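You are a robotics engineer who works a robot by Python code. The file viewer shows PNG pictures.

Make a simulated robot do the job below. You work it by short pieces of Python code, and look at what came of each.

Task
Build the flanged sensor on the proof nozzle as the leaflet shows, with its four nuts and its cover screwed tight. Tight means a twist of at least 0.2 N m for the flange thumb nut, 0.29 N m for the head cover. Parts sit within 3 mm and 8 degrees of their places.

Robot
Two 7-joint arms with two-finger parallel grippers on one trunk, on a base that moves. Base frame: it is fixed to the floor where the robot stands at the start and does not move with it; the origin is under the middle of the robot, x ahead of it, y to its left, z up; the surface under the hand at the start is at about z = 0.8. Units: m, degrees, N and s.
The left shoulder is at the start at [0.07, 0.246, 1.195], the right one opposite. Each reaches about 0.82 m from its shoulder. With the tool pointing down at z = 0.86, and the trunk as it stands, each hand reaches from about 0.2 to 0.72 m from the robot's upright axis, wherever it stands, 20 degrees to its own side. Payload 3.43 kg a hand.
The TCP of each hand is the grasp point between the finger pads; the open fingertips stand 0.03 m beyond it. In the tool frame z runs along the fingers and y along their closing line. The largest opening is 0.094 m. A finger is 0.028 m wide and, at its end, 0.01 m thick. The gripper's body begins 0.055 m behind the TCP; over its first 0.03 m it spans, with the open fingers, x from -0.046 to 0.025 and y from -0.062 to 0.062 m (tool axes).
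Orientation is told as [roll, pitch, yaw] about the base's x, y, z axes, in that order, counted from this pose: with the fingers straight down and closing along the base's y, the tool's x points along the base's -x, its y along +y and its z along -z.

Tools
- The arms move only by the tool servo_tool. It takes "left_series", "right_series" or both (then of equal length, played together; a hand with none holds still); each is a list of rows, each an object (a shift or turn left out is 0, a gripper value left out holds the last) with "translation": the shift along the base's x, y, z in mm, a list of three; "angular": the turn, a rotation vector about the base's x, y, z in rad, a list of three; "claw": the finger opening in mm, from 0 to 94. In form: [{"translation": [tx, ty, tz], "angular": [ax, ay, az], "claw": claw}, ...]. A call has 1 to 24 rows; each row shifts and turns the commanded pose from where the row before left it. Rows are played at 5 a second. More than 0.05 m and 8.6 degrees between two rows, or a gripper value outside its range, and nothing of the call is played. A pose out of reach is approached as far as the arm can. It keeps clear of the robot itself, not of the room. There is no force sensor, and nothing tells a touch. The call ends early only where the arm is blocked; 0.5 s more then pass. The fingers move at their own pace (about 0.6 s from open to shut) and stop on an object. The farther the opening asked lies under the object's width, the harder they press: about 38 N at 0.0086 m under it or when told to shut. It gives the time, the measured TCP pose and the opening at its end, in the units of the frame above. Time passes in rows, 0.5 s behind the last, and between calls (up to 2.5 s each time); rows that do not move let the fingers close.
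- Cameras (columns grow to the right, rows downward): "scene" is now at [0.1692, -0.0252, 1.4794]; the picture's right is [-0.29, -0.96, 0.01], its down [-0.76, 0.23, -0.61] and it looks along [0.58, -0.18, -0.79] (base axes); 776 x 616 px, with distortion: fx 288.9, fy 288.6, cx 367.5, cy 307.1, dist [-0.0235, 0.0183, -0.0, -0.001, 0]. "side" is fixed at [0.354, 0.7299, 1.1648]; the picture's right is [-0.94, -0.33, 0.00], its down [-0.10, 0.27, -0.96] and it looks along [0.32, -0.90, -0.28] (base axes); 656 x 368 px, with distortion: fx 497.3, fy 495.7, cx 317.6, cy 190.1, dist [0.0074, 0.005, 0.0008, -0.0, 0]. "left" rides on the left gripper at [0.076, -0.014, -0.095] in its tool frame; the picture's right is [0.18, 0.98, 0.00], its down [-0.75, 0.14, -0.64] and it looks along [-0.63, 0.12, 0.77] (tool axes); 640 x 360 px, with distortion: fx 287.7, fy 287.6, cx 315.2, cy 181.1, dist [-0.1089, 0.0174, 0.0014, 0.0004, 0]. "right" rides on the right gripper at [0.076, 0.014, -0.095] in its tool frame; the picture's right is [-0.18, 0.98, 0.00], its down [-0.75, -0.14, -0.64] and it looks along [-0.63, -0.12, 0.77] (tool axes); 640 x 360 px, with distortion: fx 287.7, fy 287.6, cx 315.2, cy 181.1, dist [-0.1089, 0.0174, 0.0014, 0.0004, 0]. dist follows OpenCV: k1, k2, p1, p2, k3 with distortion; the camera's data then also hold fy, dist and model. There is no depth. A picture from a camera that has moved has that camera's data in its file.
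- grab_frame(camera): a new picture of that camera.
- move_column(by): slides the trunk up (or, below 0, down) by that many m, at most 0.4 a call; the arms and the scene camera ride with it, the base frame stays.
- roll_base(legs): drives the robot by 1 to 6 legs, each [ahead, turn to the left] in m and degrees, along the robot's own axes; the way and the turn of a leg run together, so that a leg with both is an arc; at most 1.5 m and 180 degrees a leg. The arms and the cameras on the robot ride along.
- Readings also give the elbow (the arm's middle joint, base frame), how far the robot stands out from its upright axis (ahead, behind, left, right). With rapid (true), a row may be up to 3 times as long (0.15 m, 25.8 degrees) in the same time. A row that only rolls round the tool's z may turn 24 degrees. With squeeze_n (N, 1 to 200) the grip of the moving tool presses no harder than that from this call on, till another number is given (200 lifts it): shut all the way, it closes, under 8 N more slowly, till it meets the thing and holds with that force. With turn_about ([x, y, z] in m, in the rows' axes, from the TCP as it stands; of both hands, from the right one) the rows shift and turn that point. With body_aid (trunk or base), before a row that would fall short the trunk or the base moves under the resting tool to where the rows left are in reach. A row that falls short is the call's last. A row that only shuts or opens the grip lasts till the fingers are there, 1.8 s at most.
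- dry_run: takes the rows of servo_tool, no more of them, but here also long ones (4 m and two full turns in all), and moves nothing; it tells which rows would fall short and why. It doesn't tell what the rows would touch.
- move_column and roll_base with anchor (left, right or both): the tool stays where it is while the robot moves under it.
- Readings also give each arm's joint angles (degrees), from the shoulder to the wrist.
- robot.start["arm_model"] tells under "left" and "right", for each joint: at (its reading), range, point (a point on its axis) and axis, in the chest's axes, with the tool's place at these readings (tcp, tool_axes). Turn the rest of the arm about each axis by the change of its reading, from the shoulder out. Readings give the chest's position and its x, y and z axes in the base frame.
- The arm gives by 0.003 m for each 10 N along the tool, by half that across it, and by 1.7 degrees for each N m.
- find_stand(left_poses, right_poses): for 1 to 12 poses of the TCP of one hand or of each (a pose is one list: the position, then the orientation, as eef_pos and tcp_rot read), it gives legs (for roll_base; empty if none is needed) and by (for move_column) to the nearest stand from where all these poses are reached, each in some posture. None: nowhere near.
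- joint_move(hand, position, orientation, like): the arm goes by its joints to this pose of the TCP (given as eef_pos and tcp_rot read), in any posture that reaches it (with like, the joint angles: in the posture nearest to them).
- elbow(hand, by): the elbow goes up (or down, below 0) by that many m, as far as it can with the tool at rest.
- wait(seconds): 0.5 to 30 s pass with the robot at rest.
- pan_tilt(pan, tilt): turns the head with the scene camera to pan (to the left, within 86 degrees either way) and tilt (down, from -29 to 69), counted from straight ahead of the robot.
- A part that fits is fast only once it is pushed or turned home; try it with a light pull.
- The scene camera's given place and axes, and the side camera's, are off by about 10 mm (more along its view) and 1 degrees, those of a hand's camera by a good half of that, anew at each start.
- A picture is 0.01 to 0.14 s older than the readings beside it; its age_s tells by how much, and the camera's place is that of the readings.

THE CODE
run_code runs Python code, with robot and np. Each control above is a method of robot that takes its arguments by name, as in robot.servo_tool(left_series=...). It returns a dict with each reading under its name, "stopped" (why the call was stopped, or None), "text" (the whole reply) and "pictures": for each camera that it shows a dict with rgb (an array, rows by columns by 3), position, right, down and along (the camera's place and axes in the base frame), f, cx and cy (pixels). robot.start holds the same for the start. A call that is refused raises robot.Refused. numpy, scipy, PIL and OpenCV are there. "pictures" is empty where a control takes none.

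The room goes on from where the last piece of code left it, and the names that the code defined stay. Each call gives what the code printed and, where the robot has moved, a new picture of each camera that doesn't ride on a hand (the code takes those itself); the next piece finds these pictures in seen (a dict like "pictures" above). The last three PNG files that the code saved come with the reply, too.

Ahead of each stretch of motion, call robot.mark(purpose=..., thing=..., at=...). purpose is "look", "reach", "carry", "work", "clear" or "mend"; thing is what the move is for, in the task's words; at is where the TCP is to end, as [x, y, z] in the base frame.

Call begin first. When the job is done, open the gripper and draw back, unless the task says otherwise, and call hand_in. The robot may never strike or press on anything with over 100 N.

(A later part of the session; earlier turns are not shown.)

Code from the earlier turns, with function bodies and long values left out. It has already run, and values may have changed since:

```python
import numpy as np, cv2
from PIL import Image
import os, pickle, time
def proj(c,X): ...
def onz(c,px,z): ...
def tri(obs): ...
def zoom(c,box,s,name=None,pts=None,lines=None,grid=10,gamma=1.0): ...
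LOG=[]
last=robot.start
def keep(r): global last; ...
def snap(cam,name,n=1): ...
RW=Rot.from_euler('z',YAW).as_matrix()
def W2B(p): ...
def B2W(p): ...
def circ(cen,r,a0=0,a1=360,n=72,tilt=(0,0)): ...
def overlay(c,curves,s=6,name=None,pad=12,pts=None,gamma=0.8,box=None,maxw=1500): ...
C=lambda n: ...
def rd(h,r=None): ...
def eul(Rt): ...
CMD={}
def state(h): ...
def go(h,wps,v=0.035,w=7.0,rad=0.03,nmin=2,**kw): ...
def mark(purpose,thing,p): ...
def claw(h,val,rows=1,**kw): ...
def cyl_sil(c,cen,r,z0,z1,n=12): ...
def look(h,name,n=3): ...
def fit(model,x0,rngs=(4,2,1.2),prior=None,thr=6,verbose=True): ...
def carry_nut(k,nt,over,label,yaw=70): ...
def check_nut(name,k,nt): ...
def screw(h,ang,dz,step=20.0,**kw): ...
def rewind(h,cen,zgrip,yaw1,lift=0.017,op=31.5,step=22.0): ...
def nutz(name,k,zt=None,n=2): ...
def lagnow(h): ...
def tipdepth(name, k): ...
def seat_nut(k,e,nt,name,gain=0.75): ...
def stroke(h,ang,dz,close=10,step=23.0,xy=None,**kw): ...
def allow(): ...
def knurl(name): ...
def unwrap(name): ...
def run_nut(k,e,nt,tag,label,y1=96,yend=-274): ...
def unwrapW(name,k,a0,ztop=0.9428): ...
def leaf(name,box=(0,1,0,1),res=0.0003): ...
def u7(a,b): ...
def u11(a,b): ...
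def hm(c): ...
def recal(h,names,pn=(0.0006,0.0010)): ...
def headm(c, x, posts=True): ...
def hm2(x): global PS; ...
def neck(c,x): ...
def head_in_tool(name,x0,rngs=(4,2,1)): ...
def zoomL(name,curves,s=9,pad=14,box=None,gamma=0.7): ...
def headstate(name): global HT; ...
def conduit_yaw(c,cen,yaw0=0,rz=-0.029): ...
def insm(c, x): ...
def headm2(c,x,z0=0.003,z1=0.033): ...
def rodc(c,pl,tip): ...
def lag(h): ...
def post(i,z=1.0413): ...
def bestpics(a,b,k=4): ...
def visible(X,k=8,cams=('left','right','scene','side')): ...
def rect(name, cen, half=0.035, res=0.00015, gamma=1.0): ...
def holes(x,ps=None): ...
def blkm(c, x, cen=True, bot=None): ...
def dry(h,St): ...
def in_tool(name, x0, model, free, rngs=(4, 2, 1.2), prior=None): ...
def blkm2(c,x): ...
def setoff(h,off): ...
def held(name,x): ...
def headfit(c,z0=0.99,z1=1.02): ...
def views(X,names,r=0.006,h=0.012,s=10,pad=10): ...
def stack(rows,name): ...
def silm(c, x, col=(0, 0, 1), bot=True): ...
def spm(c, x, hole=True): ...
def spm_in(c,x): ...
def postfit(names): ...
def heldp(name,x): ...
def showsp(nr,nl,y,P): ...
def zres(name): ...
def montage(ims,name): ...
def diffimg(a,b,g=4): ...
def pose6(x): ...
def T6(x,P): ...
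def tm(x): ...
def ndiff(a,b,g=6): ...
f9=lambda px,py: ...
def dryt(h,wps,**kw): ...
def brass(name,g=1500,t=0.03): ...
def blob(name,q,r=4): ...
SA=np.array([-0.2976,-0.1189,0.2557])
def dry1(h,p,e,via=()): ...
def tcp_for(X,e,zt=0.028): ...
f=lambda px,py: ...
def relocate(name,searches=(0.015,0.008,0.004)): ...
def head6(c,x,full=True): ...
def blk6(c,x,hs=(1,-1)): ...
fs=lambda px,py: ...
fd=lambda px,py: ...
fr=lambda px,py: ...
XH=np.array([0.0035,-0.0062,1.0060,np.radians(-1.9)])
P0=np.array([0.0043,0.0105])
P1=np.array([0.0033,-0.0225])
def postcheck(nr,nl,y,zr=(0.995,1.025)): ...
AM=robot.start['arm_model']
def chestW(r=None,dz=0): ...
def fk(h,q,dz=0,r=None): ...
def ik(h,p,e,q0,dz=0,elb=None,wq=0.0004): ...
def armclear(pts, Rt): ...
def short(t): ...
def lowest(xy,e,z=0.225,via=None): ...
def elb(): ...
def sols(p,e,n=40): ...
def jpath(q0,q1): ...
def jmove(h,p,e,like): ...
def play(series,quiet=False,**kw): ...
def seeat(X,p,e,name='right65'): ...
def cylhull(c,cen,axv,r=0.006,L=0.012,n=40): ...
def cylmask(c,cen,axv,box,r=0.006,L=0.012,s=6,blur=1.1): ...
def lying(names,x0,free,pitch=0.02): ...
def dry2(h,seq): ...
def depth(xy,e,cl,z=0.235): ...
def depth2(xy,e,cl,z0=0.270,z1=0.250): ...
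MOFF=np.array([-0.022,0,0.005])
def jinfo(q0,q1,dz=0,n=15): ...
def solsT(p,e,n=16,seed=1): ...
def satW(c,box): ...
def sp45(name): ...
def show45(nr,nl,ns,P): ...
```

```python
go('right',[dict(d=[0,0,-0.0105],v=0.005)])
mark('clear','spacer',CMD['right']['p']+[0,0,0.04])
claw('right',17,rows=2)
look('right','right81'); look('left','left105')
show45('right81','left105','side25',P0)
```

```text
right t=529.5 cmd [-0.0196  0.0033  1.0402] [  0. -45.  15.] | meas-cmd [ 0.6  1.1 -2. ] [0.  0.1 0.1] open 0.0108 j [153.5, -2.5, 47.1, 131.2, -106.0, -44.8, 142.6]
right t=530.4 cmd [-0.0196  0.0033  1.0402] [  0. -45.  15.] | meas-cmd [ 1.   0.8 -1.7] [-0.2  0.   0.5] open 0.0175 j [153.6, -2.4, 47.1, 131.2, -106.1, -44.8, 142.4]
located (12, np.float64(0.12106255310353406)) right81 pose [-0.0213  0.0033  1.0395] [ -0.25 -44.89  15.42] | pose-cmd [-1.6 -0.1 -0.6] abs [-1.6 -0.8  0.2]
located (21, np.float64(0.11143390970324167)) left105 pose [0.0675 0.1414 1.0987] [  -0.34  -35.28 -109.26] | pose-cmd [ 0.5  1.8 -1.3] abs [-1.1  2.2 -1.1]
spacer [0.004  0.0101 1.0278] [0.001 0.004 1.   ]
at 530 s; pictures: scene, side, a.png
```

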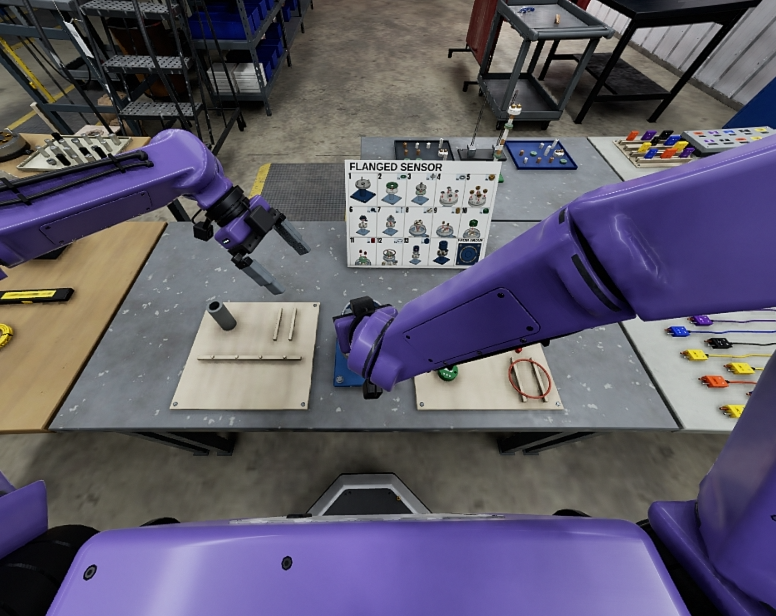

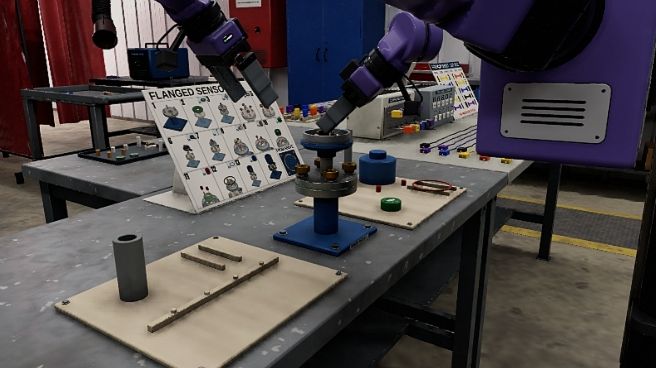

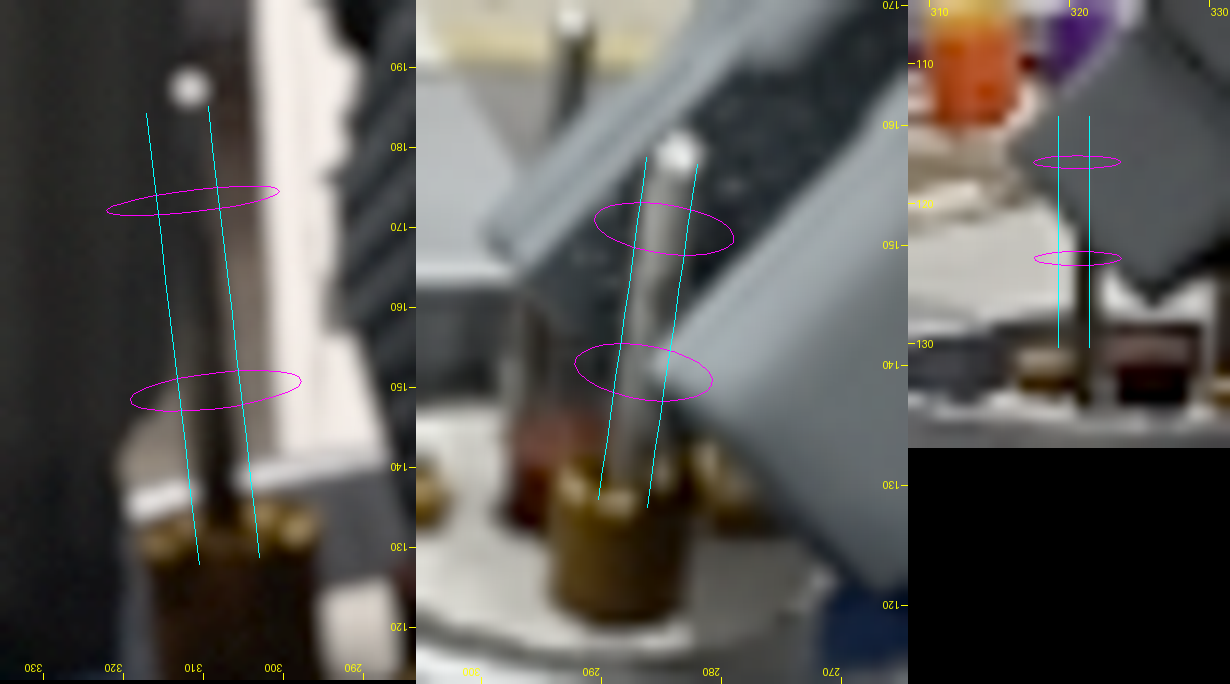

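```python
for L_ in LOG[-32:]:
    try:
        p,e=rd('right',L_); print('t=%.1f'%L_['time'],p.round(3),e.round(0),L_['right_joint angles'],L_['right_opening'],B2W(L_['right_elbow']).round(2))
    except Exception as ex: print(ex)
print([ (j['range']) for j in robot.start['arm_model']['right']['joints']] if 'joints' in robot.start['arm_model']['right'] else robot.start['arm_model']['right'])
print(W2B([0,0,0]),RW, B2W([0,0,0]))
```

```text
t=456.0 [ 0.005 -0.005  1.065] [  0.   0. 102.] [137.2, 7.0, 51.5, 98.7, -22.6, -73.1, -18.9] 0.0448 [-0.19 -0.27  1.4 ]
t=458.1 [ 0.004 -0.003  1.019] [  0.   0. 102.] [133.3, 4.5, 48.6, 99.3, -27.4, -66.3, -19.7] 0.0448 [-0.17 -0.26  1.38]
t=459.0 [ 0.005 -0.004  1.018] [ -0.   0. 102.] [133.5, 4.4, 48.5, 99.6, -27.9, -65.8, -19.5] 0.0497 [-0.17 -0.26  1.38]
t=460.7 [ 0.005 -0.004  1.089] [ -0.   0. 102.] [139.2, 7.5, 52.7, 97.5, -19.8, -76.6, -18.6] 0.0497 [-0.2  -0.27  1.4 ]
t=466.5 [-0.417 -0.76   1.05 ] [-0.  0. -0.] [111.7, 138.1, 99.1, 83.2, -53.7, -141.9, -4.0] 0.0265 [-0.58 -0.47  1.13]
t=470.1 [-0.416 -0.76   0.848] [-0.  0. -0.] [111.9, 137.7, 98.6, 83.3, -54.0, -141.5, -3.7] 0.0265 [-0.58 -0.47  0.93]
t=474.5 [-0.557 -0.5    0.4  ] [-0.  1. 60.] [104.4, 135.6, -2.7, 82.6, -111.2, -7.4, -80.7] 0.0265 [-0.59 -0.46  0.92]
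t=477.0 [-0.562 -0.387  0.381] [ 0. -0. 74.] [106.7, 148.6, -6.2, 89.9, -166.0, -15.2, -47.9] 0.0265 [-0.63 -0.41  0.89]
t=479.1 [-0.441 -0.6    0.478] [-11.   2.  90.] [57.6, 96.1, 22.0, 88.9, -105.6, 26.2, -92.1] 0.0265 [-0.43 -0.55  0.99]
t=481.4 [-0.576 -0.235  0.364] [ 0. -0. 62.] [-2.9, 42.3, 62.4, 89.3, -45.1, 64.7, -131.3] 0.0265 [-0.42 -0.43  0.76]
t=483.4 [-0.582 -0.196  0.324] [ 0. -0. 62.] [-4.3, 30.8, 62.8, 75.8, -40.5, 61.6, -129.1] 0.0354 [-0.43 -0.38  0.73]
t=485.1 [-0.573 -0.178  0.302] [ 2. -0. 82.] [-1.4, 25.0, 59.6, 69.7, -33.6, 57.9, -147.3] 0.0224 [-0.42 -0.36  0.72]
t=486.7 [-0.574 -0.176  0.29 ] [ 2. -0. 82.] [-2.2, 22.9, 59.8, 65.3, -32.7, 55.2, -145.8] 0.0205 [-0.42 -0.35  0.72]
t=488.0 [-0.573 -0.177  0.29 ] [ 2. -0. 82.] [-2.0, 22.8, 59.6, 65.4, -32.5, 55.4, -145.9] 0.012 [-0.42 -0.34  0.72]
t=489.8 [-0.573 -0.18   0.31 ] [ 1. -0. 82.] [-1.1, 26.4, 59.3, 72.3, -34.7, 59.6, -147.9] 0.012 [-0.42 -0.36  0.72]
t=491.6 [-0.55  -0.27   0.365] [-0. -0. 62.] [1.0, 48.5, 61.6, 92.7, -44.0, 60.1, -130.2] 0.012 [-0.41 -0.46  0.78]
t=495.1 [-0.549 -0.27   0.566] [-0. -0. 62.] [0.4, 48.1, 61.6, 92.1, -44.7, 60.3, -129.6] 0.012 [-0.41 -0.46  0.98]
t=499.3 [-0.509 -0.567  0.68 ] [12. 12. 60.] [98.2, 81.5, -27.3, 97.4, -25.5, 10.0, -119.5] 0.012 [-0.37 -0.54  1.17]
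t=502.5 [-0.28  -0.68   0.849] [ 0.  0. 50.] [165.9, 56.2, -69.7, 96.6, 3.1, -30.0, -117.2] 0.012 [-0.35 -0.51  1.32]
t=506.3 [-0.085 -0.285  0.851] [  0.  -0. 110.] [134.7, 5.1, -4.0, 129.1, -3.5, -4.6, -110.7] 0.012 [-0.17 -0.28  1.37]
t=508.1 [-0.085 -0.286  0.841] [  0.  -0. 110.] [132.5, 5.4, -4.0, 128.0, -4.0, -3.4, -110.9] 0.012 [-0.17 -0.28  1.37]
t=509.2 [-0.086 -0.286  0.84 ] [  0.  -0. 110.] [132.1, 5.2, -4.0, 127.6, -4.0, -3.6, -110.7] 0.0188 [-0.17 -0.28  1.37]
t=510.7 [-0.085 -0.285  0.863] [  0.  -0. 110.] [137.1, 5.0, -4.2, 130.0, -3.6, -6.5, -109.6] 0.0212 [-0.18 -0.28  1.39]
t=515.6 [-0.076 -0.279  0.856] [-0. 45. 20.] [116.4, -5.2, -0.4, 94.6, 10.8, -75.9, 12.7] 0.0212 [-0.13 -0.23  1.3 ]
t=517.2 [-0.077 -0.278  0.841] [ 0. 45. 21.] [113.3, -5.3, -0.6, 92.4, 10.5, -74.9, 12.5] 0.0195 [-0.12 -0.23  1.28]
t=518.8 [-0.077 -0.278  0.839] [-0. 45. 20.] [113.2, -5.3, -0.6, 92.4, 10.6, -75.0, 12.7] 0.0109 [-0.12 -0.23  1.28]
t=520.5 [-0.078 -0.278  0.858] [-0. 45. 21.] [116.8, -5.3, -0.4, 95.0, 11.0, -76.0, 12.7] 0.0108 [-0.13 -0.23  1.3 ]
t=525.3 [-0.021  0.004  1.066] [  0. -45.  15.] [165.5, -7.1, 45.9, 131.5, -101.3, -32.4, 138.4] 0.0108 [-0.31 -0.2   1.47]
t=526.4 [-0.02   0.005  1.063] [  0. -45.  15.] [160.6, -3.4, 47.0, 131.2, -100.8, -38.3, 137.3] 0.0108 [-0.28 -0.21  1.46]
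t=528.1 [-0.019  0.004  1.05 ] [  0. -45.  15.] [155.5, -1.7, 47.5, 131.2, -103.5, -43.4, 139.7] 0.0108 [-0.26 -0.22  1.45]
t=529.5 [-0.019  0.004  1.038] [  0. -45.  15.] [153.5, -2.5, 47.1, 131.2, -106.0, -44.8, 142.6] 0.0108 [-0.25 -0.22  1.45]
t=530.4 [-0.019  0.004  1.038] [ -0. -45.  16.] [153.6, -2.4, 47.1, 131.2, -106.1, -44.8, 142.4] 0.0175 [-0.25 -0.22  1.44]
{'at': [156.55, 10.56, -63.81, 90.23, 43.16, -83.47, -45.48], 'range': [[-66.0, 170.0], [-23.0, 147.0], [-147.0, 147.0], [2.0, 144.0], [-164.0, 164.0], [-164.0, 164.0], [-172.0, 172.0]], 'point': [[0.0401, -0.1769, -0.003], [0.0401, -0.2461, -0.003], [0.0721, -0.262, 0.0761], [0.1571, -0.3253, 0.2514], [0.2051, -0.4252, 0.244], [0.2838, -0.6256, 0.1709], [0.2867, -0.6254, 0.116]], 'axis': [[0.0, -1.0, 0.0001], [0.9271, -0.0001, -0.3748], [0.3684, -0.1832, 0.9114], [0.8622, 0.4339, -0.2614], [0.3461, -0.8814, -0.3215], [-0.5906, -0.6043, -0.5348], [0.0528, 0.0044, -0.9986]], 'slides': [False, False, False, False, False, False, False], 'tcp': [0.2938, -0.6248, -0.0188], 'tool_axes': [[-0.9986, 0.001, -0.0528], [0.0008, 1.0, 0.0045], [0.0528, 0.0044, -0.9986]]}
[ 0.6355 -0.1257  0.    ] [[ 0.9703  0.2419  0.    ]
 [-0.2419  0.9703 -0.    ]
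 [-0.      0.      1.    ]] [-0.647  -0.0318  0.    ]
at 530 s; pictures: none, as the robot has not moved
```

```python
lo,hi=np.array(AM['right']['range']).T
rng=np.random.default_rng(1)
pA=np.array([SA[0],SA[1],0.285])
print('SA',SA)
cands=[]
for yaw in (0,30,60,90,120,150,180,210,240,270,300,330):
    out=[]
    for ev in ([-0.33,-0.42,0.70],[-0.36,-0.36,0.65]):
        for seed in ([-5,20,115,70,-10,58,-132],[-5,20,115,70,-10,58,50],[1,48,62,92,-44,60,50],[1,48,62,92,-44,60,-130]):
            q,pts,ep,er=ik('right',pA,(0,0,yaw),np.array(seed,float),dz=-0.2,elb=np.array(ev),wq=0.0001)
            q,pts,ep,er=ik('right',pA,(0,0,yaw),q,dz=-0.2)
            if ep<0.002 and er<1:
                out.append((round(float(np.minimum(q-lo,hi-q).min())),q.round(0).tolist(),pts[3].round(2).tolist(),round(armclear(*fk('right',q,-0.2)),3)))
    out.sort(reverse=True); print(yaw,out[:1], out[-1:])
print(fk('right',last['right_joint angles'],-0.2)[0].round(3))
```

```text
SA [-0.2976 -0.1189  0.2557]
0 [(46, [14.0, 23.0, 86.0, 69.0, 2.0, 55.0, -112.0], [-0.34, -0.34, 0.72], np.float64(0.071))] [(45, [5.0, 22.0, 99.0, 69.0, -3.0, 57.0, -122.0], [-0.37, -0.34, 0.72], np.float64(0.104))]
30 [(30, [14.0, 23.0, 86.0, 69.0, 2.0, 55.0, -142.0], [-0.34, -0.34, 0.72], np.float64(0.07))] [(21, [5.0, 22.0, 99.0, 69.0, -3.0, 57.0, -151.0], [-0.37, -0.34, 0.72], np.float64(0.103))]
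60 [(1, [15.0, 23.0, 84.0, 69.0, 3.0, 54.0, -171.0], [-0.33, -0.34, 0.73], np.float64(0.067))] [(1, [-1.0, 21.0, 110.0, 69.0, -8.0, 58.0, 171.0], [-0.4, -0.33, 0.71], np.float64(0.124))]
90 [(24, [5.0, 22.0, 100.0, 69.0, -3.0, 57.0, 148.0], [-0.37, -0.34, 0.72], np.float64(0.104))] [(1, [36.0, 13.0, 47.0, 69.0, 18.0, 45.0, -171.0], [-0.25, -0.3, 0.75], np.float64(-0.02))]
120 [(46, [12.0, 23.0, 88.0, 69.0, 1.0, 55.0, 126.0], [-0.34, -0.34, 0.72], np.float64(0.076))] [(1, [47.0, -4.0, 19.0, 69.0, 27.0, 33.0, -171.0], [-0.21, -0.23, 0.78], np.float64(-0.059))]
150 [(46, [13.0, 23.0, 88.0, 69.0, 1.0, 55.0, 97.0], [-0.34, -0.34, 0.72], np.float64(0.075))] [(1, [50.0, -20.0, -2.0, 69.0, 27.0, 24.0, -171.0], [-0.21, -0.16, 0.8], np.float64(-0.055))]
180 [(46, [13.0, 23.0, 87.0, 69.0, 1.0, 55.0, 67.0], [-0.34, -0.34, 0.72], np.float64(0.074))] [(11, [6.0, 23.0, 98.0, 69.0, -153.0, -56.0, -91.0], [-0.37, -0.34, 0.72], np.float64(0.101))]
210 [(46, [13.0, 23.0, 88.0, 69.0, 1.0, 55.0, 37.0], [-0.34, -0.34, 0.72], np.float64(0.075))] [(11, [6.0, 23.0, 98.0, 69.0, -153.0, -56.0, -120.0], [-0.36, -0.34, 0.72], np.float64(0.1))]
240 [(46, [13.0, 23.0, 87.0, 69.0, 2.0, 55.0, 7.0], [-0.34, -0.34, 0.72], np.float64(0.074))] [(11, [6.0, 23.0, 98.0, 69.0, -153.0, -56.0, -150.0], [-0.36, -0.34, 0.72], np.float64(0.099))]
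270 [(46, [13.0, 23.0, 87.0, 69.0, 2.0, 55.0, -23.0], [-0.34, -0.34, 0.72], np.float64(0.073))] [(45, [5.0, 22.0, 100.0, 69.0, -4.0, 57.0, -32.0], [-0.37, -0.34, 0.72], np.float64(0.106))]
300 [(46, [13.0, 23.0, 87.0, 69.0, 2.0, 55.0, -53.0], [-0.34, -0.34, 0.72], np.float64(0.073))] [(45, [5.0, 22.0, 99.0, 69.0, -3.0, 57.0, -62.0], [-0.37, -0.34, 0.72], np.float64(0.104))]
330 [(46, [13.0, 23.0, 88.0, 69.0, 1.0, 55.0, -83.0], [-0.34, -0.34, 0.72], np.float64(0.075))] [(45, [5.0, 22.0, 99.0, 69.0, -3.0, 57.0, -91.0], [-0.37, -0.34, 0.72], np.float64(0.103))]
[[-0.399 -0.186  0.996]
 [-0.399 -0.255  0.996]
 [-0.361 -0.252  1.073]
 [-0.253 -0.221  1.245]
 [-0.215 -0.15   1.169]
 [-0.18  -0.031  0.978]
 [-0.141 -0.021  0.94 ]
 [-0.046  0.004  0.847]]
at 530 s; pictures: none, as the robot has not moved
```

```python
from scipy.optimize import minimize
def boxd(P,lo_,hi_): return np.linalg.norm(np.maximum(np.maximum(np.array(lo_)-P,P-np.array(hi_)),0),axis=1)
def allclear(pts,Rt):
    cam=pts[7]+Rt@[0.08,0.014,-0.095]; tip=pts[7]+Rt@[0,0,0.03]
    segs=[(pts[3],pts[5],0.06),(pts[5],pts[7]-Rt[:,2]*0.05,0.065),(pts[7],tip,0.02),(cam,cam,0.03)]; o=[armclear(pts,Rt)]
    for a,b,r in segs:
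        P=a+(b-a)*np.linspace(0,1,6)[:,None]
        o+=[boxd(P,[-0.65,-0.16,0.95],[-0.32,0.15,1.5]).min()-r, boxd(P,[-0.65,-0.1,0.2],[-0.45,0.09,1.0]).min()-r,
            boxd(P,[-0.05,-0.06,0.8],[0.06,0.05,1.02]).min()-r, boxd(P,[-0.12,-0.46,0.8],[0.16,-0.17,0.89]).min()-r, boxd(P,[0.11,-0.33,0.8],[0.15,-0.29,0.96]).min()-r, boxd(P,[0.0,0.09,1.02],[0.2,0.4,1.3]).min()-r, boxd(P,[0.3,-0.3,0.8],[0.5,0.3,1.1]).min()-r]
    return min(o)
def seginfo(q0,q1,n=11):
    cl=[];tp=[];tl=[]
    for s in np.linspace(0,1,n):
        pts,Rt=fk('right',q0*(1-s)+q1*s); cl.append(allclear(pts,Rt)); tp.append(pts[7]); tl.append(np.degrees(np.arccos(np.clip(-Rt[2,2],-1,1))))
    tp=np.array(tp); d=tp[-1]-tp[0]; s=np.clip((tp-tp[0])@d/(d@d+1e-12),0,1); off=np.linalg.norm(tp-tp[0]-np.outer(s,d),axis=1).max()
    return min(cl),off,min(tp[0,2],tp[-1,2])-tp[:,2].min(),max(tl),np.linalg.norm(np.diff(tp,axis=0),axis=1).sum()
qnow=np.array(last['right_joint angles'])
pS=np.array([-0.045,-0.003,1.105]); 
qS,_,ep,er=ik('right',pS,(0,-45,15),qnow); print(qS.round(),ep,er,allclear(*fk('right',qS)))
pE=np.array([-0.30,-0.135,0.57]); qE,pts,ep,er=ik('right',pE,(0,0,225),np.array([5,28,97,88,0,68,20.]),elb=np.array([-0.37,-0.37,0.95]),wq=0.0001); qE,pts,ep,er=ik('right',pE,(0,0,225),qE); print(qE.round(),pts[3],ep,er,allclear(*fk('right',qE)))
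def cost(qm,qs,qe):
    c=0
    seq=[qs]+list(qm.reshape(-1,7))+[qe]
    for a,b in zip(seq[:-1],seq[1:]):
        cl,off,sk,tl,L=seginfo(a,b,9); c+=np.linalg.norm(b-a)/200+L*0.5+60*max(0,0.05-cl)+30*max(0,off-0.15)+30*max(0,sk-0.03)
    qq=qm.reshape(-1,7); c+=0.05*np.maximum(0,lo+10-qq).sum()+0.05*np.maximum(0,qq-hi+10).sum()
    return c
t0=time.time(); best=[]
for i in range(500):
    qm=0.5*(qS+qE)+rng.normal(0,1,7)*[40,40,50,25,50,40,20]; qm=np.clip(qm,lo+10,hi-10); best.append((cost(qm,qS,qE),qm))
    if time.time()-t0>25: break
best.sort(key=lambda a:a[0]); print(i,[round(b[0],2) for b in best[:5]])
```

```text
[159.   7.  50. 131. -89. -43. 122.] 2.0613591597457617e-05 0.01170834642522029 0.024606899960237558
[  5.  36. 100.  96.  -8.  72.  11.] [-0.3738 -0.4041  0.9466] 5.0192782098504525e-09 2.8396824245555277e-06 0.025856985823507657
499 [np.float64(7.66), np.float64(9.13), np.float64(9.44), np.float64(9.61), np.float64(9.88)]
at 530 s; pictures: none, as the robot has not moved
```

```python
def cost(qm,qs,qe,cmin=0.04):
    c=0
    seq=[qs]+list(qm.reshape(-1,7))+[qe]
    for i,(a,b) in enumerate(zip(seq[:-1],seq[1:])):
        ss=np.linspace(0,1,9); cl=[];tp=[]
        for s in ss:
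            pts,Rt=fk('right',a*(1-s)+b*s); tp.append(pts[7])
            if not((i==0 and s==0) or (i==len(seq)-2 and s==1)): cl.append(allclear(pts,Rt))
        tp=np.array(tp); d=tp[-1]-tp[0]; s=np.clip((tp-tp[0])@d/(d@d+1e-12),0,1); off=np.linalg.norm(tp-tp[0]-np.outer(s,d),axis=1).max()
        sk=min(tp[0,2],tp[-1,2])-tp[:,2].min(); L=np.linalg.norm(np.diff(tp,axis=0),axis=1).sum()
        c+=np.linalg.norm(b-a)/200+L*0.5+40*np.maximum(0,cmin-np.array(cl)).sum()+30*max(0,off-0.16)+30*max(0,sk-0.03)
    qq=qm.reshape(-1,7); c+=0.05*np.maximum(0,lo+10-qq).sum()+0.05*np.maximum(0,qq-hi+10).sum()
    return c
def es(x0,f,sig,T):
    x=x0.copy(); fx=f(x); t0=time.time(); k=0
    while time.time()-t0<T:
        y=x+rng.normal(0,1,len(x))*sig*rng.choice([0.15,0.4,1.0]); fy=f(y); k+=1
        if fy<fx: x,fx=y,fy
    return x,fx,k
res1=[]
for b in best[:3]:
    x,fx,k=es(b[1],lambda y:cost(y,qS,qE),12,15); res1.append((fx,x)); print(round(fx,2),k,x.round(),np.round(seginfo(qS,x),3),np.round(seginfo(x,qE),3),fk('right',x)[0][7].round(3))
```

```text
6.76 619 [ 42.  72.  26. 138. -58.  82.  26.] [-0.012  0.119  0.    66.434  0.688] [ 0.026  0.027  0.    13.136  0.278] [-0.454 -0.272  0.745]
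4.39 519 [  6.  90.  71. 137. -12.  43.  49.] [-0.006  0.131  0.005 69.294  0.774] [ 0.026  0.039  0.    16.067  0.319] [-0.503 -0.287  0.741]
4.43 503 [ 48. 111.  27. 138. 120. -38.  32.] [-0.001  0.077  0.    88.002  0.682] [ 0.026  0.074  0.    37.547  0.354] [-0.418 -0.324  0.778]
at 530 s; pictures: none, as the robot has not moved
```

```python
seeds=[np.r_[[150,70,20,110,-50,-40,90],[60,90,40,100,-25,30,50]],np.r_[[130,80,50,110,-60,-60,90],[40,85,70,100,-30,20,50]],np.r_[[166,56,-70,97,3,-30,90],[98,81,-27,97,-25,10,50]],np.r_[[110,90,40,120,-60,-20,90],[10,80,70,110,-20,40,50]]]
res2=[]
for s_ in seeds:
    x,fx,k=es(s_.astype(float),lambda y:cost(y,qS,qE,0.055),8,20); res2.append((fx,x)); a,b=x[:7],x[7:]
    print(round(fx,2),k,x.round(),'\n  ',np.round(seginfo(qS,a),3),np.round(seginfo(a,b),3),np.round(seginfo(b,qE),3),fk('right',a)[0][7].round(3),fk('right',b)[0][7].round(3))
```

```text
5.02 451 [156.  99.  28. 150. -27. -73. 121.  31.  85.  30. 125. -37.  20.  51.] 
   [ 0.025  0.09   0.019 55.758  0.301] [ 0.036  0.16   0.01  67.89   0.676] [ 0.026  0.06   0.    30.714  0.411] [-0.209 -0.134  1.103] [-0.608 -0.288  0.743]
4.02 454 [121. 142.  76. 137. -93. -69. 102.  -2. 115.  90.  76. -68.   2. -10.] 
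   [ 0.025  0.164  0.    62.592  0.692] [ 0.056  0.081  0.014 53.21   0.513] [ 0.026  0.159  0.027 39.376  0.904] [-0.117 -0.549  1.084] [-0.403 -0.884  0.902]
3.36 505 [159.  29. -59.  78.  17. -63.  83.  98.  42. -49.  94.   2.   9.  30.] 
   [ 0.025  0.16   0.011 45.01   0.842] [ 0.059  0.076  0.    45.053  0.423] [ 0.026  0.114  0.028 45.053  0.78 ] [-0.152 -0.749  1.125] [-0.396 -0.774  0.829]
5.53 506 [143. 108.  46. 156. -68. -45.  56.  -4. 113.  58. 142. -63.  38.  61.] 
   [ 0.025  0.022  0.    67.809  0.174] [ 0.032  0.16   0.026 68.596  0.698] [0.026 0.086 0.    7.958 0.485] [-0.124 -0.142  1.148] [-0.569 -0.366  0.832]
at 530 s; pictures: none, as the robot has not moved
```

```python
x=res2[2][1]
x,fx,k=es(x,lambda y:cost(y,qS,qE,0.06),5,75); a,b=x[:7],x[7:]
print(round(fx,2),k,x.round(),'\n  ',np.round(seginfo(qS,a,21),3),np.round(seginfo(a,b,21),3),np.round(seginfo(b,qE,21),3))
for q in (a,b): pts,Rt=fk('right',q); print(pts[7].round(3),eul(Rt).round(1),pts[3].round(2))
ROUTE=x.copy()
for q0_,q1_ in((qS,a),(a,b),(b,qE)):
    print([ (fk('right',q0_*(1-s)+q1_*s)[0][7].round(2).tolist(), round(allclear(*fk('right',q0_*(1-s)+q1_*s)),3)) for s in np.linspace(0,1,7)])
```

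```text
3.38 2116 [159.  35. -54.  76.  16. -68.  81. 100.  45. -52.  93.   2.   9.  35.] 
   [ 0.025  0.161  0.006 45.01   0.83 ] [ 0.06   0.077  0.001 47.318  0.415] [ 0.026  0.124  0.029 47.318  0.808]
[-0.145 -0.735  1.091] [   4.7   -3.9 -122.2] [-0.3  -0.44  1.4 ]
[-0.425 -0.789  0.848] [-31.8 -37.1 -76.9] [-0.21 -0.47  1.21]
[([-0.05, -0.0, 1.1], np.float64(0.025)), ([0.04, -0.13, 1.11], np.float64(0.072)), ([0.07, -0.28, 1.11], np.float64(0.106)), ([0.06, -0.42, 1.1], np.float64(0.137)), ([0.01, -0.54, 1.09], np.float64(0.173)), ([-0.06, -0.65, 1.08], np.float64(0.199)), ([-0.14, -0.74, 1.09], np.float64(0.221))]
[([-0.14, -0.74, 1.09], np.float64(0.221)), ([-0.16, -0.75, 1.02], np.float64(0.153)), ([-0.19, -0.76, 0.96], np.float64(0.093)), ([-0.24, -0.77, 0.91], np.float64(0.06)), ([-0.29, -0.78, 0.87], np.float64(0.074)), ([-0.36, -0.78, 0.85], np.float64(0.106)), ([-0.43, -0.79, 0.85], np.float64(0.158))]
[([-0.43, -0.79, 0.85], np.float64(0.158)), ([-0.38, -0.67, 0.7], np.float64(0.084)), ([-0.37, -0.52, 0.6], np.float64(0.065)), ([-0.37, -0.35, 0.55], np.float64(0.066)), ([-0.35, -0.22, 0.54], np.float64(0.074)), ([-0.33, -0.14, 0.56], np.float64(0.061)), ([-0.3, -0.13, 0.57], np.float64(0.026))]
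at 530 s; pictures: none, as the robot has not moved
```

```python
mark('clear','spacer',[-0.04,-0.003,1.12])
go('right',[dict(d=[0,0,0.04],v=0.012,rad=0.01),dict(p=[-0.04,-0.003,1.12],claw=26,v=0.025)])
look('left','left106'); look('right','right82')
y=[P0[0],P0[1],1.0005,0.0123,0.00575,0.0024]
cl=C('left106'); i2=zoomL('left106',[circ(XH[:3],0.0439),circ([P0[0],P0[1],1.0005],0.00575),circ([P0[0],P0[1],1.0128],0.00575)]+cyl_sil(cl,P0,0.002,1.0,1.04)+cyl_sil(cl,P1,0.002,1.0,1.04),s=7)
i2.save('a.png')
x6=fit(lambda x:head6(C('left106'),x)+head6(C('right82'),x),[XH[0],XH[1],XH[2],XH[3],0,0],rngs=(3,1.5,1)); print(x6[:3],np.degrees(x6[3:]))
```

```text
right t=533.2 cmd [-0.04  -0.003  1.12 ] [  0. -45.  15.] | meas-cmd [-0.6  1.1 -0.9] [-0.2 -0.1  0.1] open 0.0251 j [159.3, 12.2, 55.9, 134.3, -84.7, -51.8, 122.8]
located (21, np.float64(0.13468021273272357)) left106 pose [0.0675 0.1414 1.0987] [  -0.35  -35.27 -109.25] | pose-cmd [ 0.5  1.7 -1.3] abs [-1.1  2.1 -1.1]
located (19, np.float64(0.08553571637441477)) right82 pose [-0.0421 -0.0036  1.1188] [ -0.01 -45.02  15.01] | pose-cmd [-2.1 -0.6 -1.2] abs [-2.1 -1.3 -0.4]
fit n [71, 69, 10, 6, 12, 6, 30, 41, 11, 10, 11, 12] med|r| 0.31
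[ 0.0031 -0.0067  1.0058] [-0.8469 -0.2359  0.5865]
at 533 s; pictures: scene, side, a.png
```

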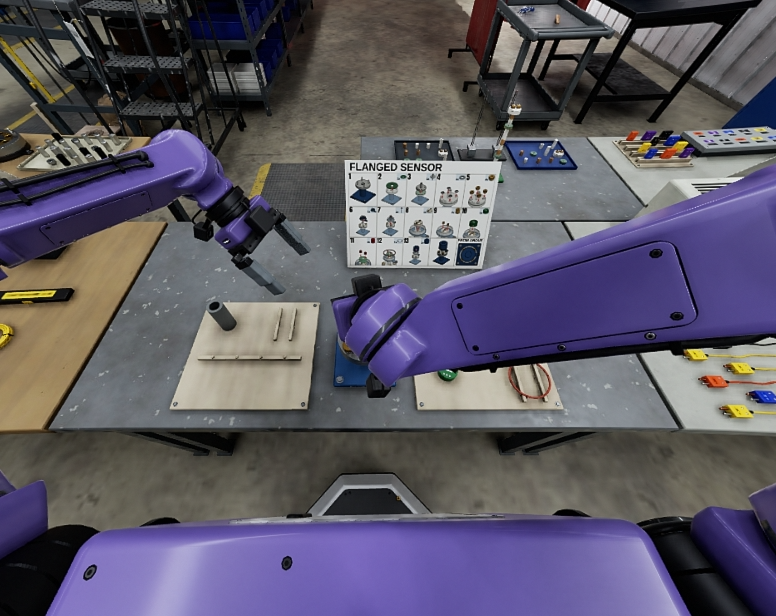

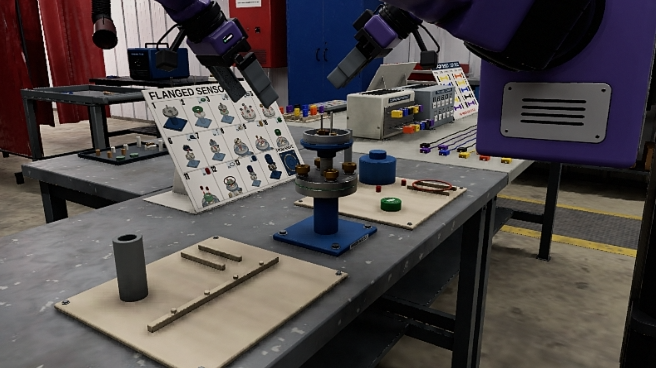

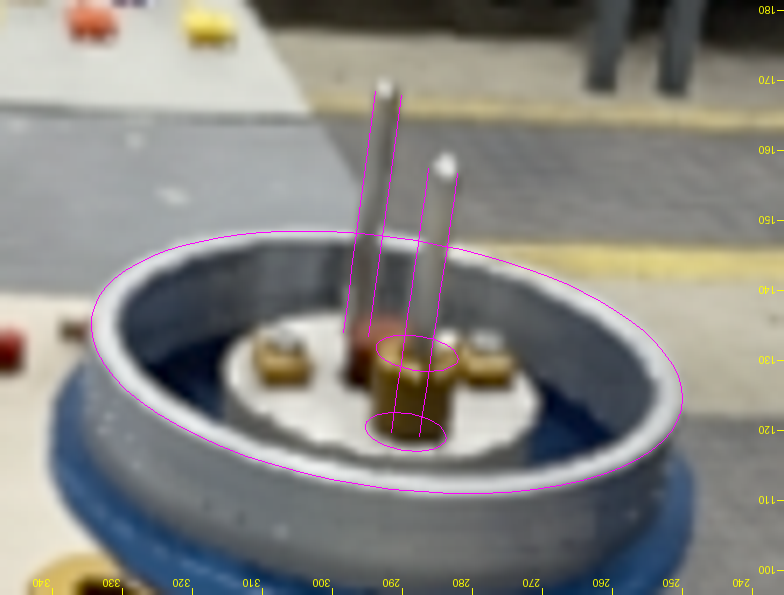

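```python
qa_,qb_=ROUTE[:7],ROUTE[7:]
pE=np.array([-0.33,-0.165,0.57]); qE,pts,ep,er=ik('right',pE,(0,0,225),qE); print(qE.round(),pts[3].round(2),ep,er,allclear(*fk('right',qE)))
qnow=np.array(last['right_joint angles'])
print(np.round(seginfo(qnow,qa_,21),3),np.round(seginfo(qb_,qE,21),3))
mark('mend','spacer',[SA[0],SA[1],0.285])
def jq(q):
    pts,Rt=fk('right',q); return jmove('right',pts[7],eul(Rt),q)
jq(qa_); elb()
qnow=np.array(last['right_joint angles']); print(np.round(seginfo(qnow,qb_,21),3))
```

```text
[  1.  42. 100.  99. -10.  68.  14.] [-0.39 -0.43  0.96] 3.3500602908499494e-06 0.001763069107328653 0.05143598682147307
[ 0.016  0.156  0.015 46.456  0.824] [ 0.047  0.115  0.022 47.315  0.781]
None
right t=536.9 cmd [-0.1447 -0.735   1.0913] [   4.7   -3.9 -122.2] | meas-cmd [-0.7  0.8 -0.1] [-0.5 -0.1  0.1] open 0.0251 j [163.8, 33.4, -59.2, 80.4, 16.2, -66.3, 76.5]
elbow [-0.32  -0.435  1.409] clear 0.226
[ 0.075  0.073  0.    47.3    0.396]
at 537 s; pictures: scene, side
```

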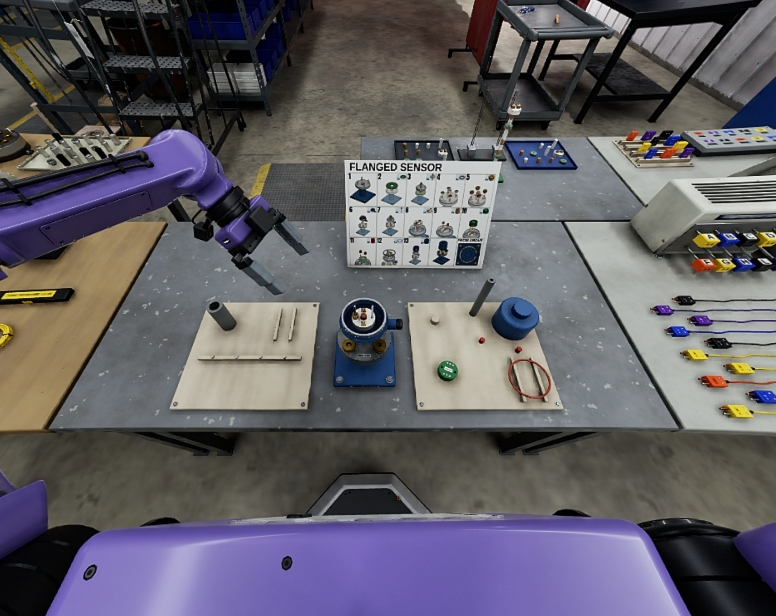

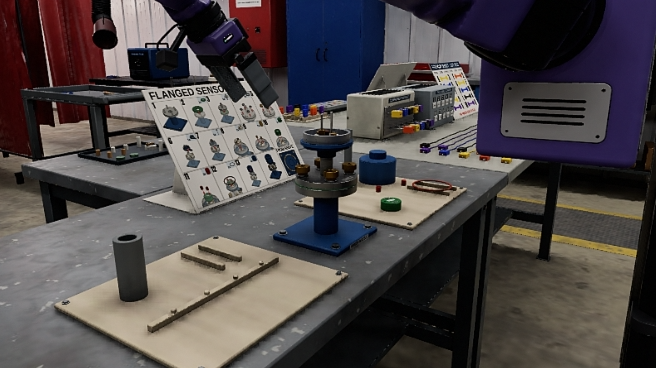

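```python
snap('scene','scene15',2)
jq(qb_); elb()
qnow=np.array(last['right_joint angles']); print(np.round(seginfo(qnow,qE,21),3))
print([ (fk('right',qnow*(1-s)+qE*s)[0][7].round(2).tolist(), round(float(allclear(*fk('right',qnow*(1-s)+qE*s))),3)) for s in np.linspace(0,1,9)])
```

```text
None
right t=540.0 cmd [-0.4254 -0.789   0.8487] [-31.7 -37.1 -76.9] | meas-cmd [-0.8  0.2 -1. ] [-0.1 -0.1  0.1] open 0.0251 j [101.2, 47.9, -53.3, 94.2, -5.8, 12.9, 39.1]
elbow [-0.223 -0.487  1.21 ] clear 0.176
[ 0.051  0.113  0.021 46.615  0.771]
[([-0.45, -0.79, 0.85], 0.176), ([-0.41, -0.71, 0.74], 0.119), ([-0.39, -0.6, 0.65], 0.095), ([-0.39, -0.49, 0.59], 0.084), ([-0.39, -0.37, 0.56], 0.084), ([-0.38, -0.27, 0.55], 0.09), ([-0.37, -0.2, 0.55], 0.066), ([-0.35, -0.17, 0.56], 0.056), ([-0.33, -0.17, 0.57], 0.051)]
at 540 s; pictures: scene, side
```

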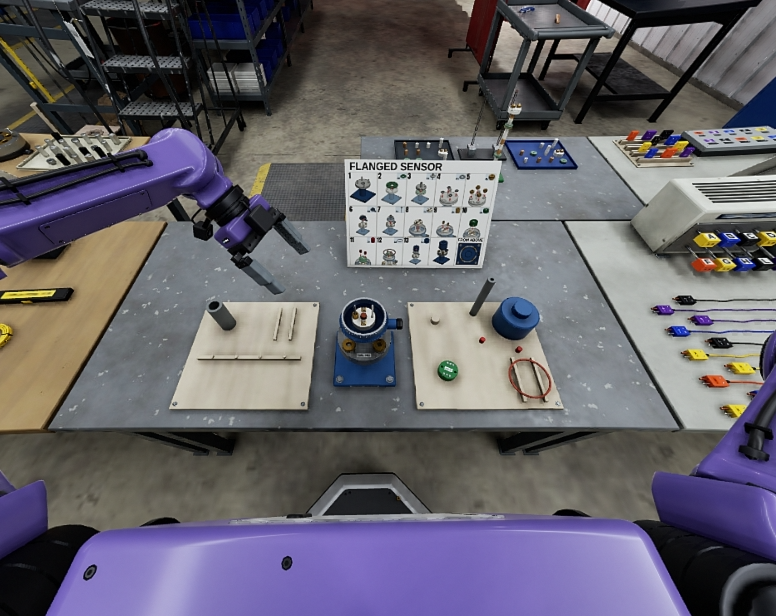

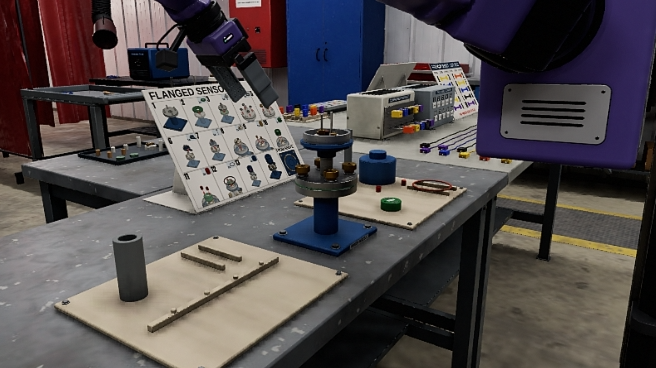

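```python
print('MOFF',MOFF, fk('right',last['right_joint angles'])[0][7]-rd('right')[0], last['chest position'])
jmove('right',pE,(0,0,-135),qE); elb()
print(fk('right',last['right_joint angles'])[0][7]-rd('right')[0])
snap('right','right83',2); c=C('right83'); q=proj(c,SA)[0]; print(q)
montage([Image.fromarray(c['rgb']),zoom(c,(q[0]-25,q[1]-25,q[0]+25,q[1]+25),7,pts=[q],gamma=0.6)],'a.png')
```

```text
MOFF [-0.022  0.     0.005] [-0.0197 -0.0011 -0.0024] [0.2077, -0.0303, 1.1979]
None
right t=545.0 cmd [-0.33  -0.165  0.57 ] [   0.    0. -135.] | meas-cmd [ 0.1  0.5 -0.8] [-0.2  0.   0. ] open 0.0251 j [1.7, 42.5, 95.7, 99.9, -13.7, 67.7, 19.7]
elbow [-0.388 -0.428  0.96 ] clear 0.066
[-0.014  -0.0001  0.0006]
[299.3906 -19.1838]
at 545 s; pictures: scene, side, a.png
```

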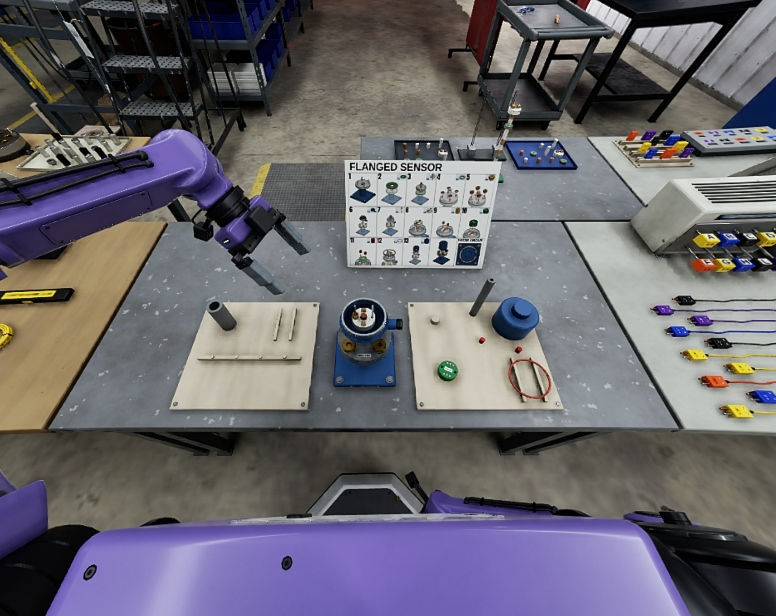

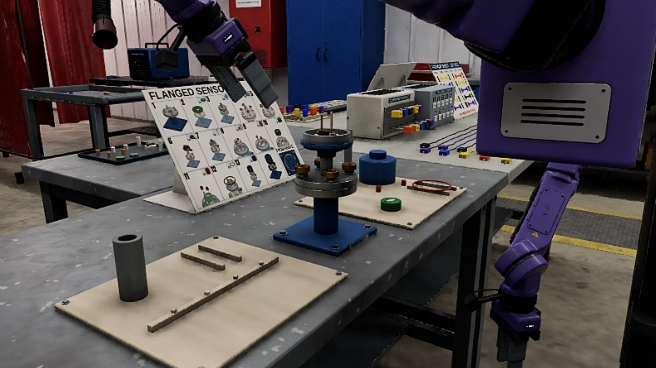

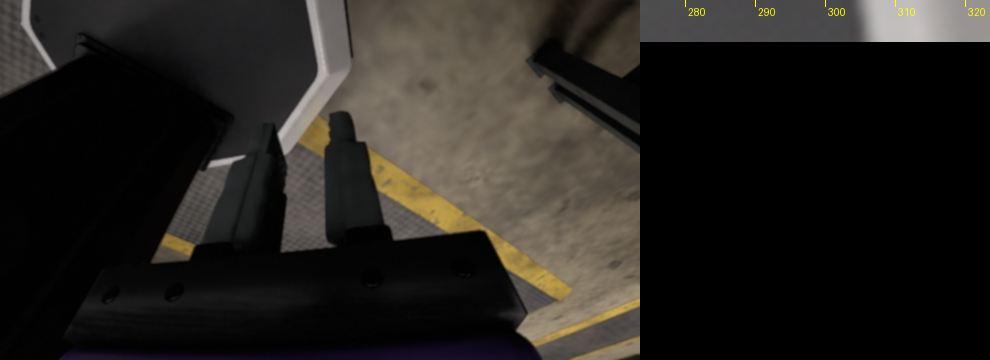

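```python
pl0=rd('left')[0]
r=keep(robot.move_column(by=-0.2,anchor='left')); print(r['stopped'],r['text'][:200])
CMD['right']['p']=CMD['right']['p']+[0,0,-0.2]; state('right'); state('left'); elb()
snap('right','right84',3); c=C('right84'); q=proj(c,SA)[0]; print(q)
montage([Image.fromarray(c['rgb']),zoom(c,(q[0]-25,q[1]-25,q[0]+25,q[1]+25),10,pts=[q],gamma=0.6)],'a.png')
```

```text
None time: 548.5
left_eef_pos: [0.7359, -0.0061, 1.1002]
left_tcp_rot: [-0.5, -35.1, -123.2]
left_opening: 0.0925
left_joint angles: [133.6, 36.5, 67.1, 70.8, 14.0, -117.5, -32.3]
left_elbow: [0.5244, 0.30
right t=548.5 cmd [-0.33  -0.165  0.37 ] [   0.    0. -135.] | meas-cmd [-0.5 -0.8 -0.5] [-0.2  0.   0. ] open 0.0251 j [1.2, 42.3, 97.0, 99.7, -13.3, 67.8, 18.5]
left t=548.5 cmd [0.067  0.1397 1.1   ] [   0.  -35. -110.] | meas-cmd [1.5 0.7 0.2] [-0.5 -0.1  0.8] open 0.0925 j [133.6, 36.5, 67.1, 70.8, 14.0, -117.5, -32.3]
elbow [-0.389 -0.43   0.763] clear 0.127
[280.7359   3.3126]
at 548 s; pictures: scene, side, a.png
```

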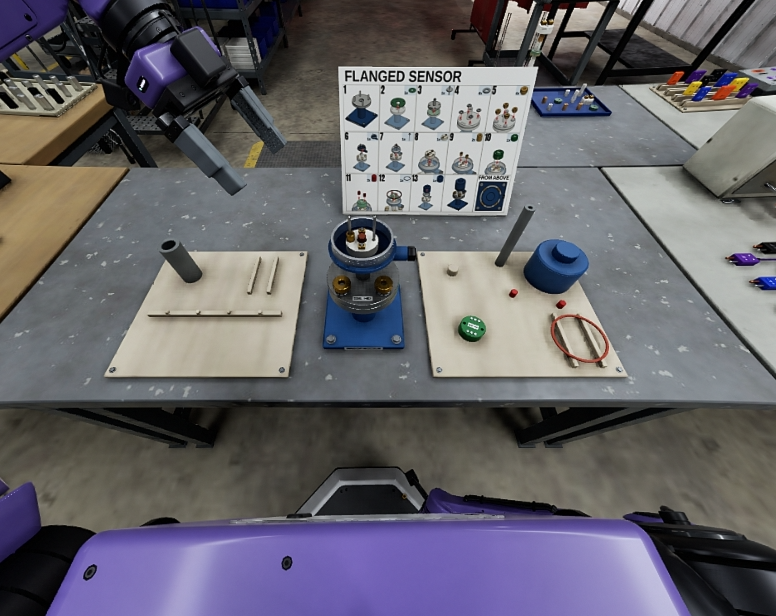

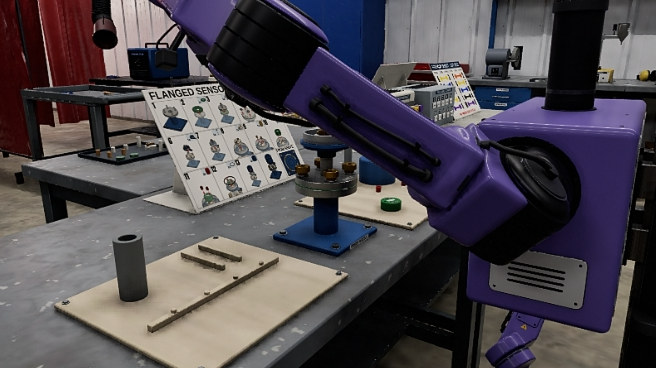

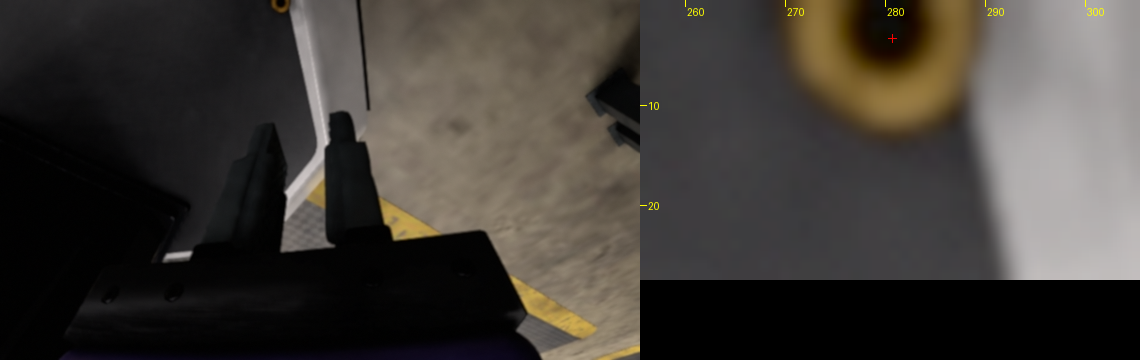

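```python
print(dryt('right',[dict(p=[SA[0],SA[1],0.32]),dict(p=[SA[0],SA[1],0.286])]))
go('right',[dict(p=[SA[0],SA[1],0.318],claw=22)],v=0.02); elb()
snap('right','right85',3); c=C('right85'); q=proj(c,SA)[0]; print(q)
H=cylhull(None,SA,[0,0,1],0.00575,0.0123,24); cur=[np.vstack([H[:24],H[:1]]),np.vstack([H[24:],H[24:25]])]
montage([Image.fromarray(c['rgb']),overlay(c,cur,10,pad=20,gamma=0.6)],'a.png')
```

```text
every row is in reach
right t=550.4 cmd [-0.2976 -0.1189  0.318 ] [   0.    0. -135.] | meas-cmd [-0.2  1.  -0.7] [-0.2 -0.1  0.1] open 0.0223 j [5.3, 27.9, 96.9, 80.7, -8.0, 63.0, 16.5]
elbow [-0.368 -0.364  0.726] clear 0.11
[309.0827 111.0076]
at 550 s; pictures: scene, side, a.png
```

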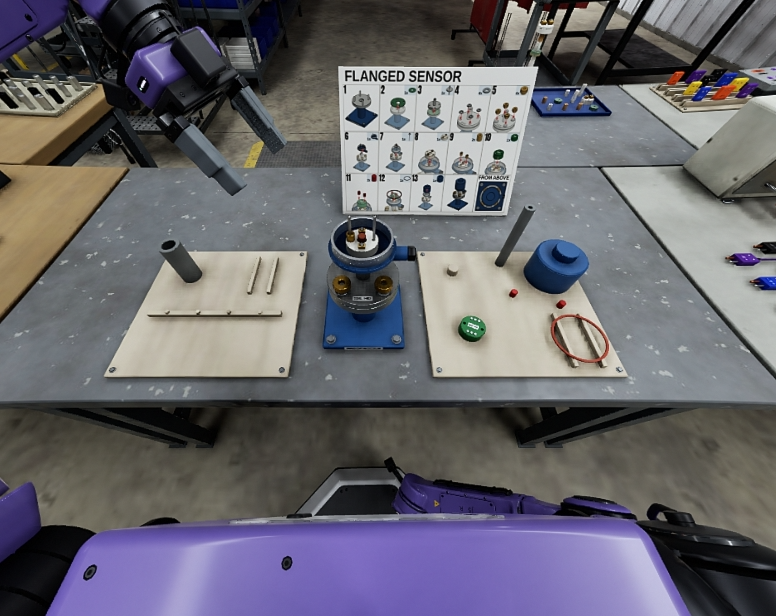

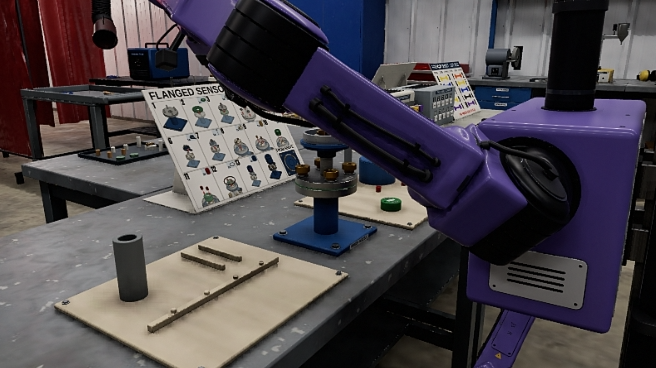

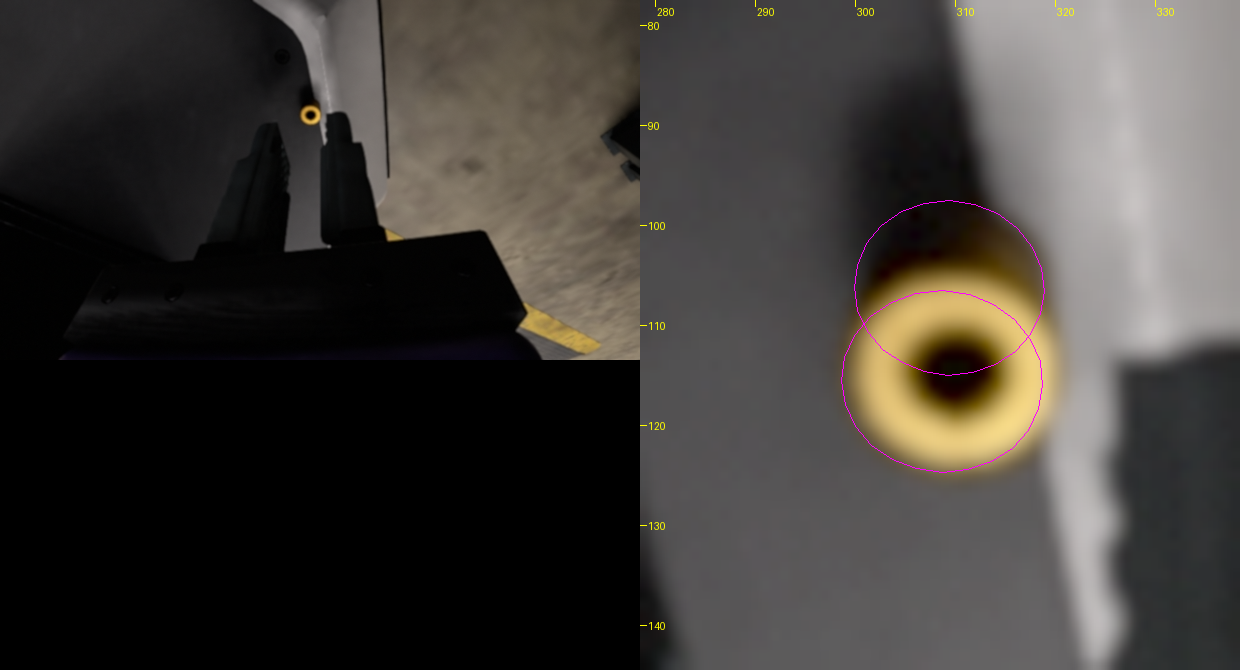

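```python
c=C('right85'); c4=C('right84')
def topm(x): return [(c,circ(x[:3],x[3],n=40),dict(col=(1,0,0))),(c,circ(x[:3],x[4],n=24),dict(pol=1))]
xt=fit(lambda x:topm([x[0],x[1],0.2619,x[2],x[3]]),[SA[0],SA[1],0.006,0.0026],rngs=(3,1.5,1)); print(xt)
q5=proj(c,[xt[0],xt[1],0.2619])[0]
print(tri([(c,q5),(c4,(280.0,2.3))]))
print(onz(c4,[(280.0,2.3)],0.2619))
xy=xt[:2]
seq=[(np.r_[xy,z],(0,0,-135),22) for z in np.linspace(0.292,0.280,13)]
print(dry2('right',[(np.r_[xy,0.30],(0,0,-135),22)]+seq)[:600])
```

```text
fit n [0, 24] med|r| 0.04
[-0.2966 -0.1192  0.3257  0.0029]
(array([-0.2959, -0.1186,  0.2638]), [[-0.3, 0.1], [0.3, -0.1]])
[-0.2963 -0.1184  0.2619]
every row is in reach
at 550 s; pictures: scene, side
```

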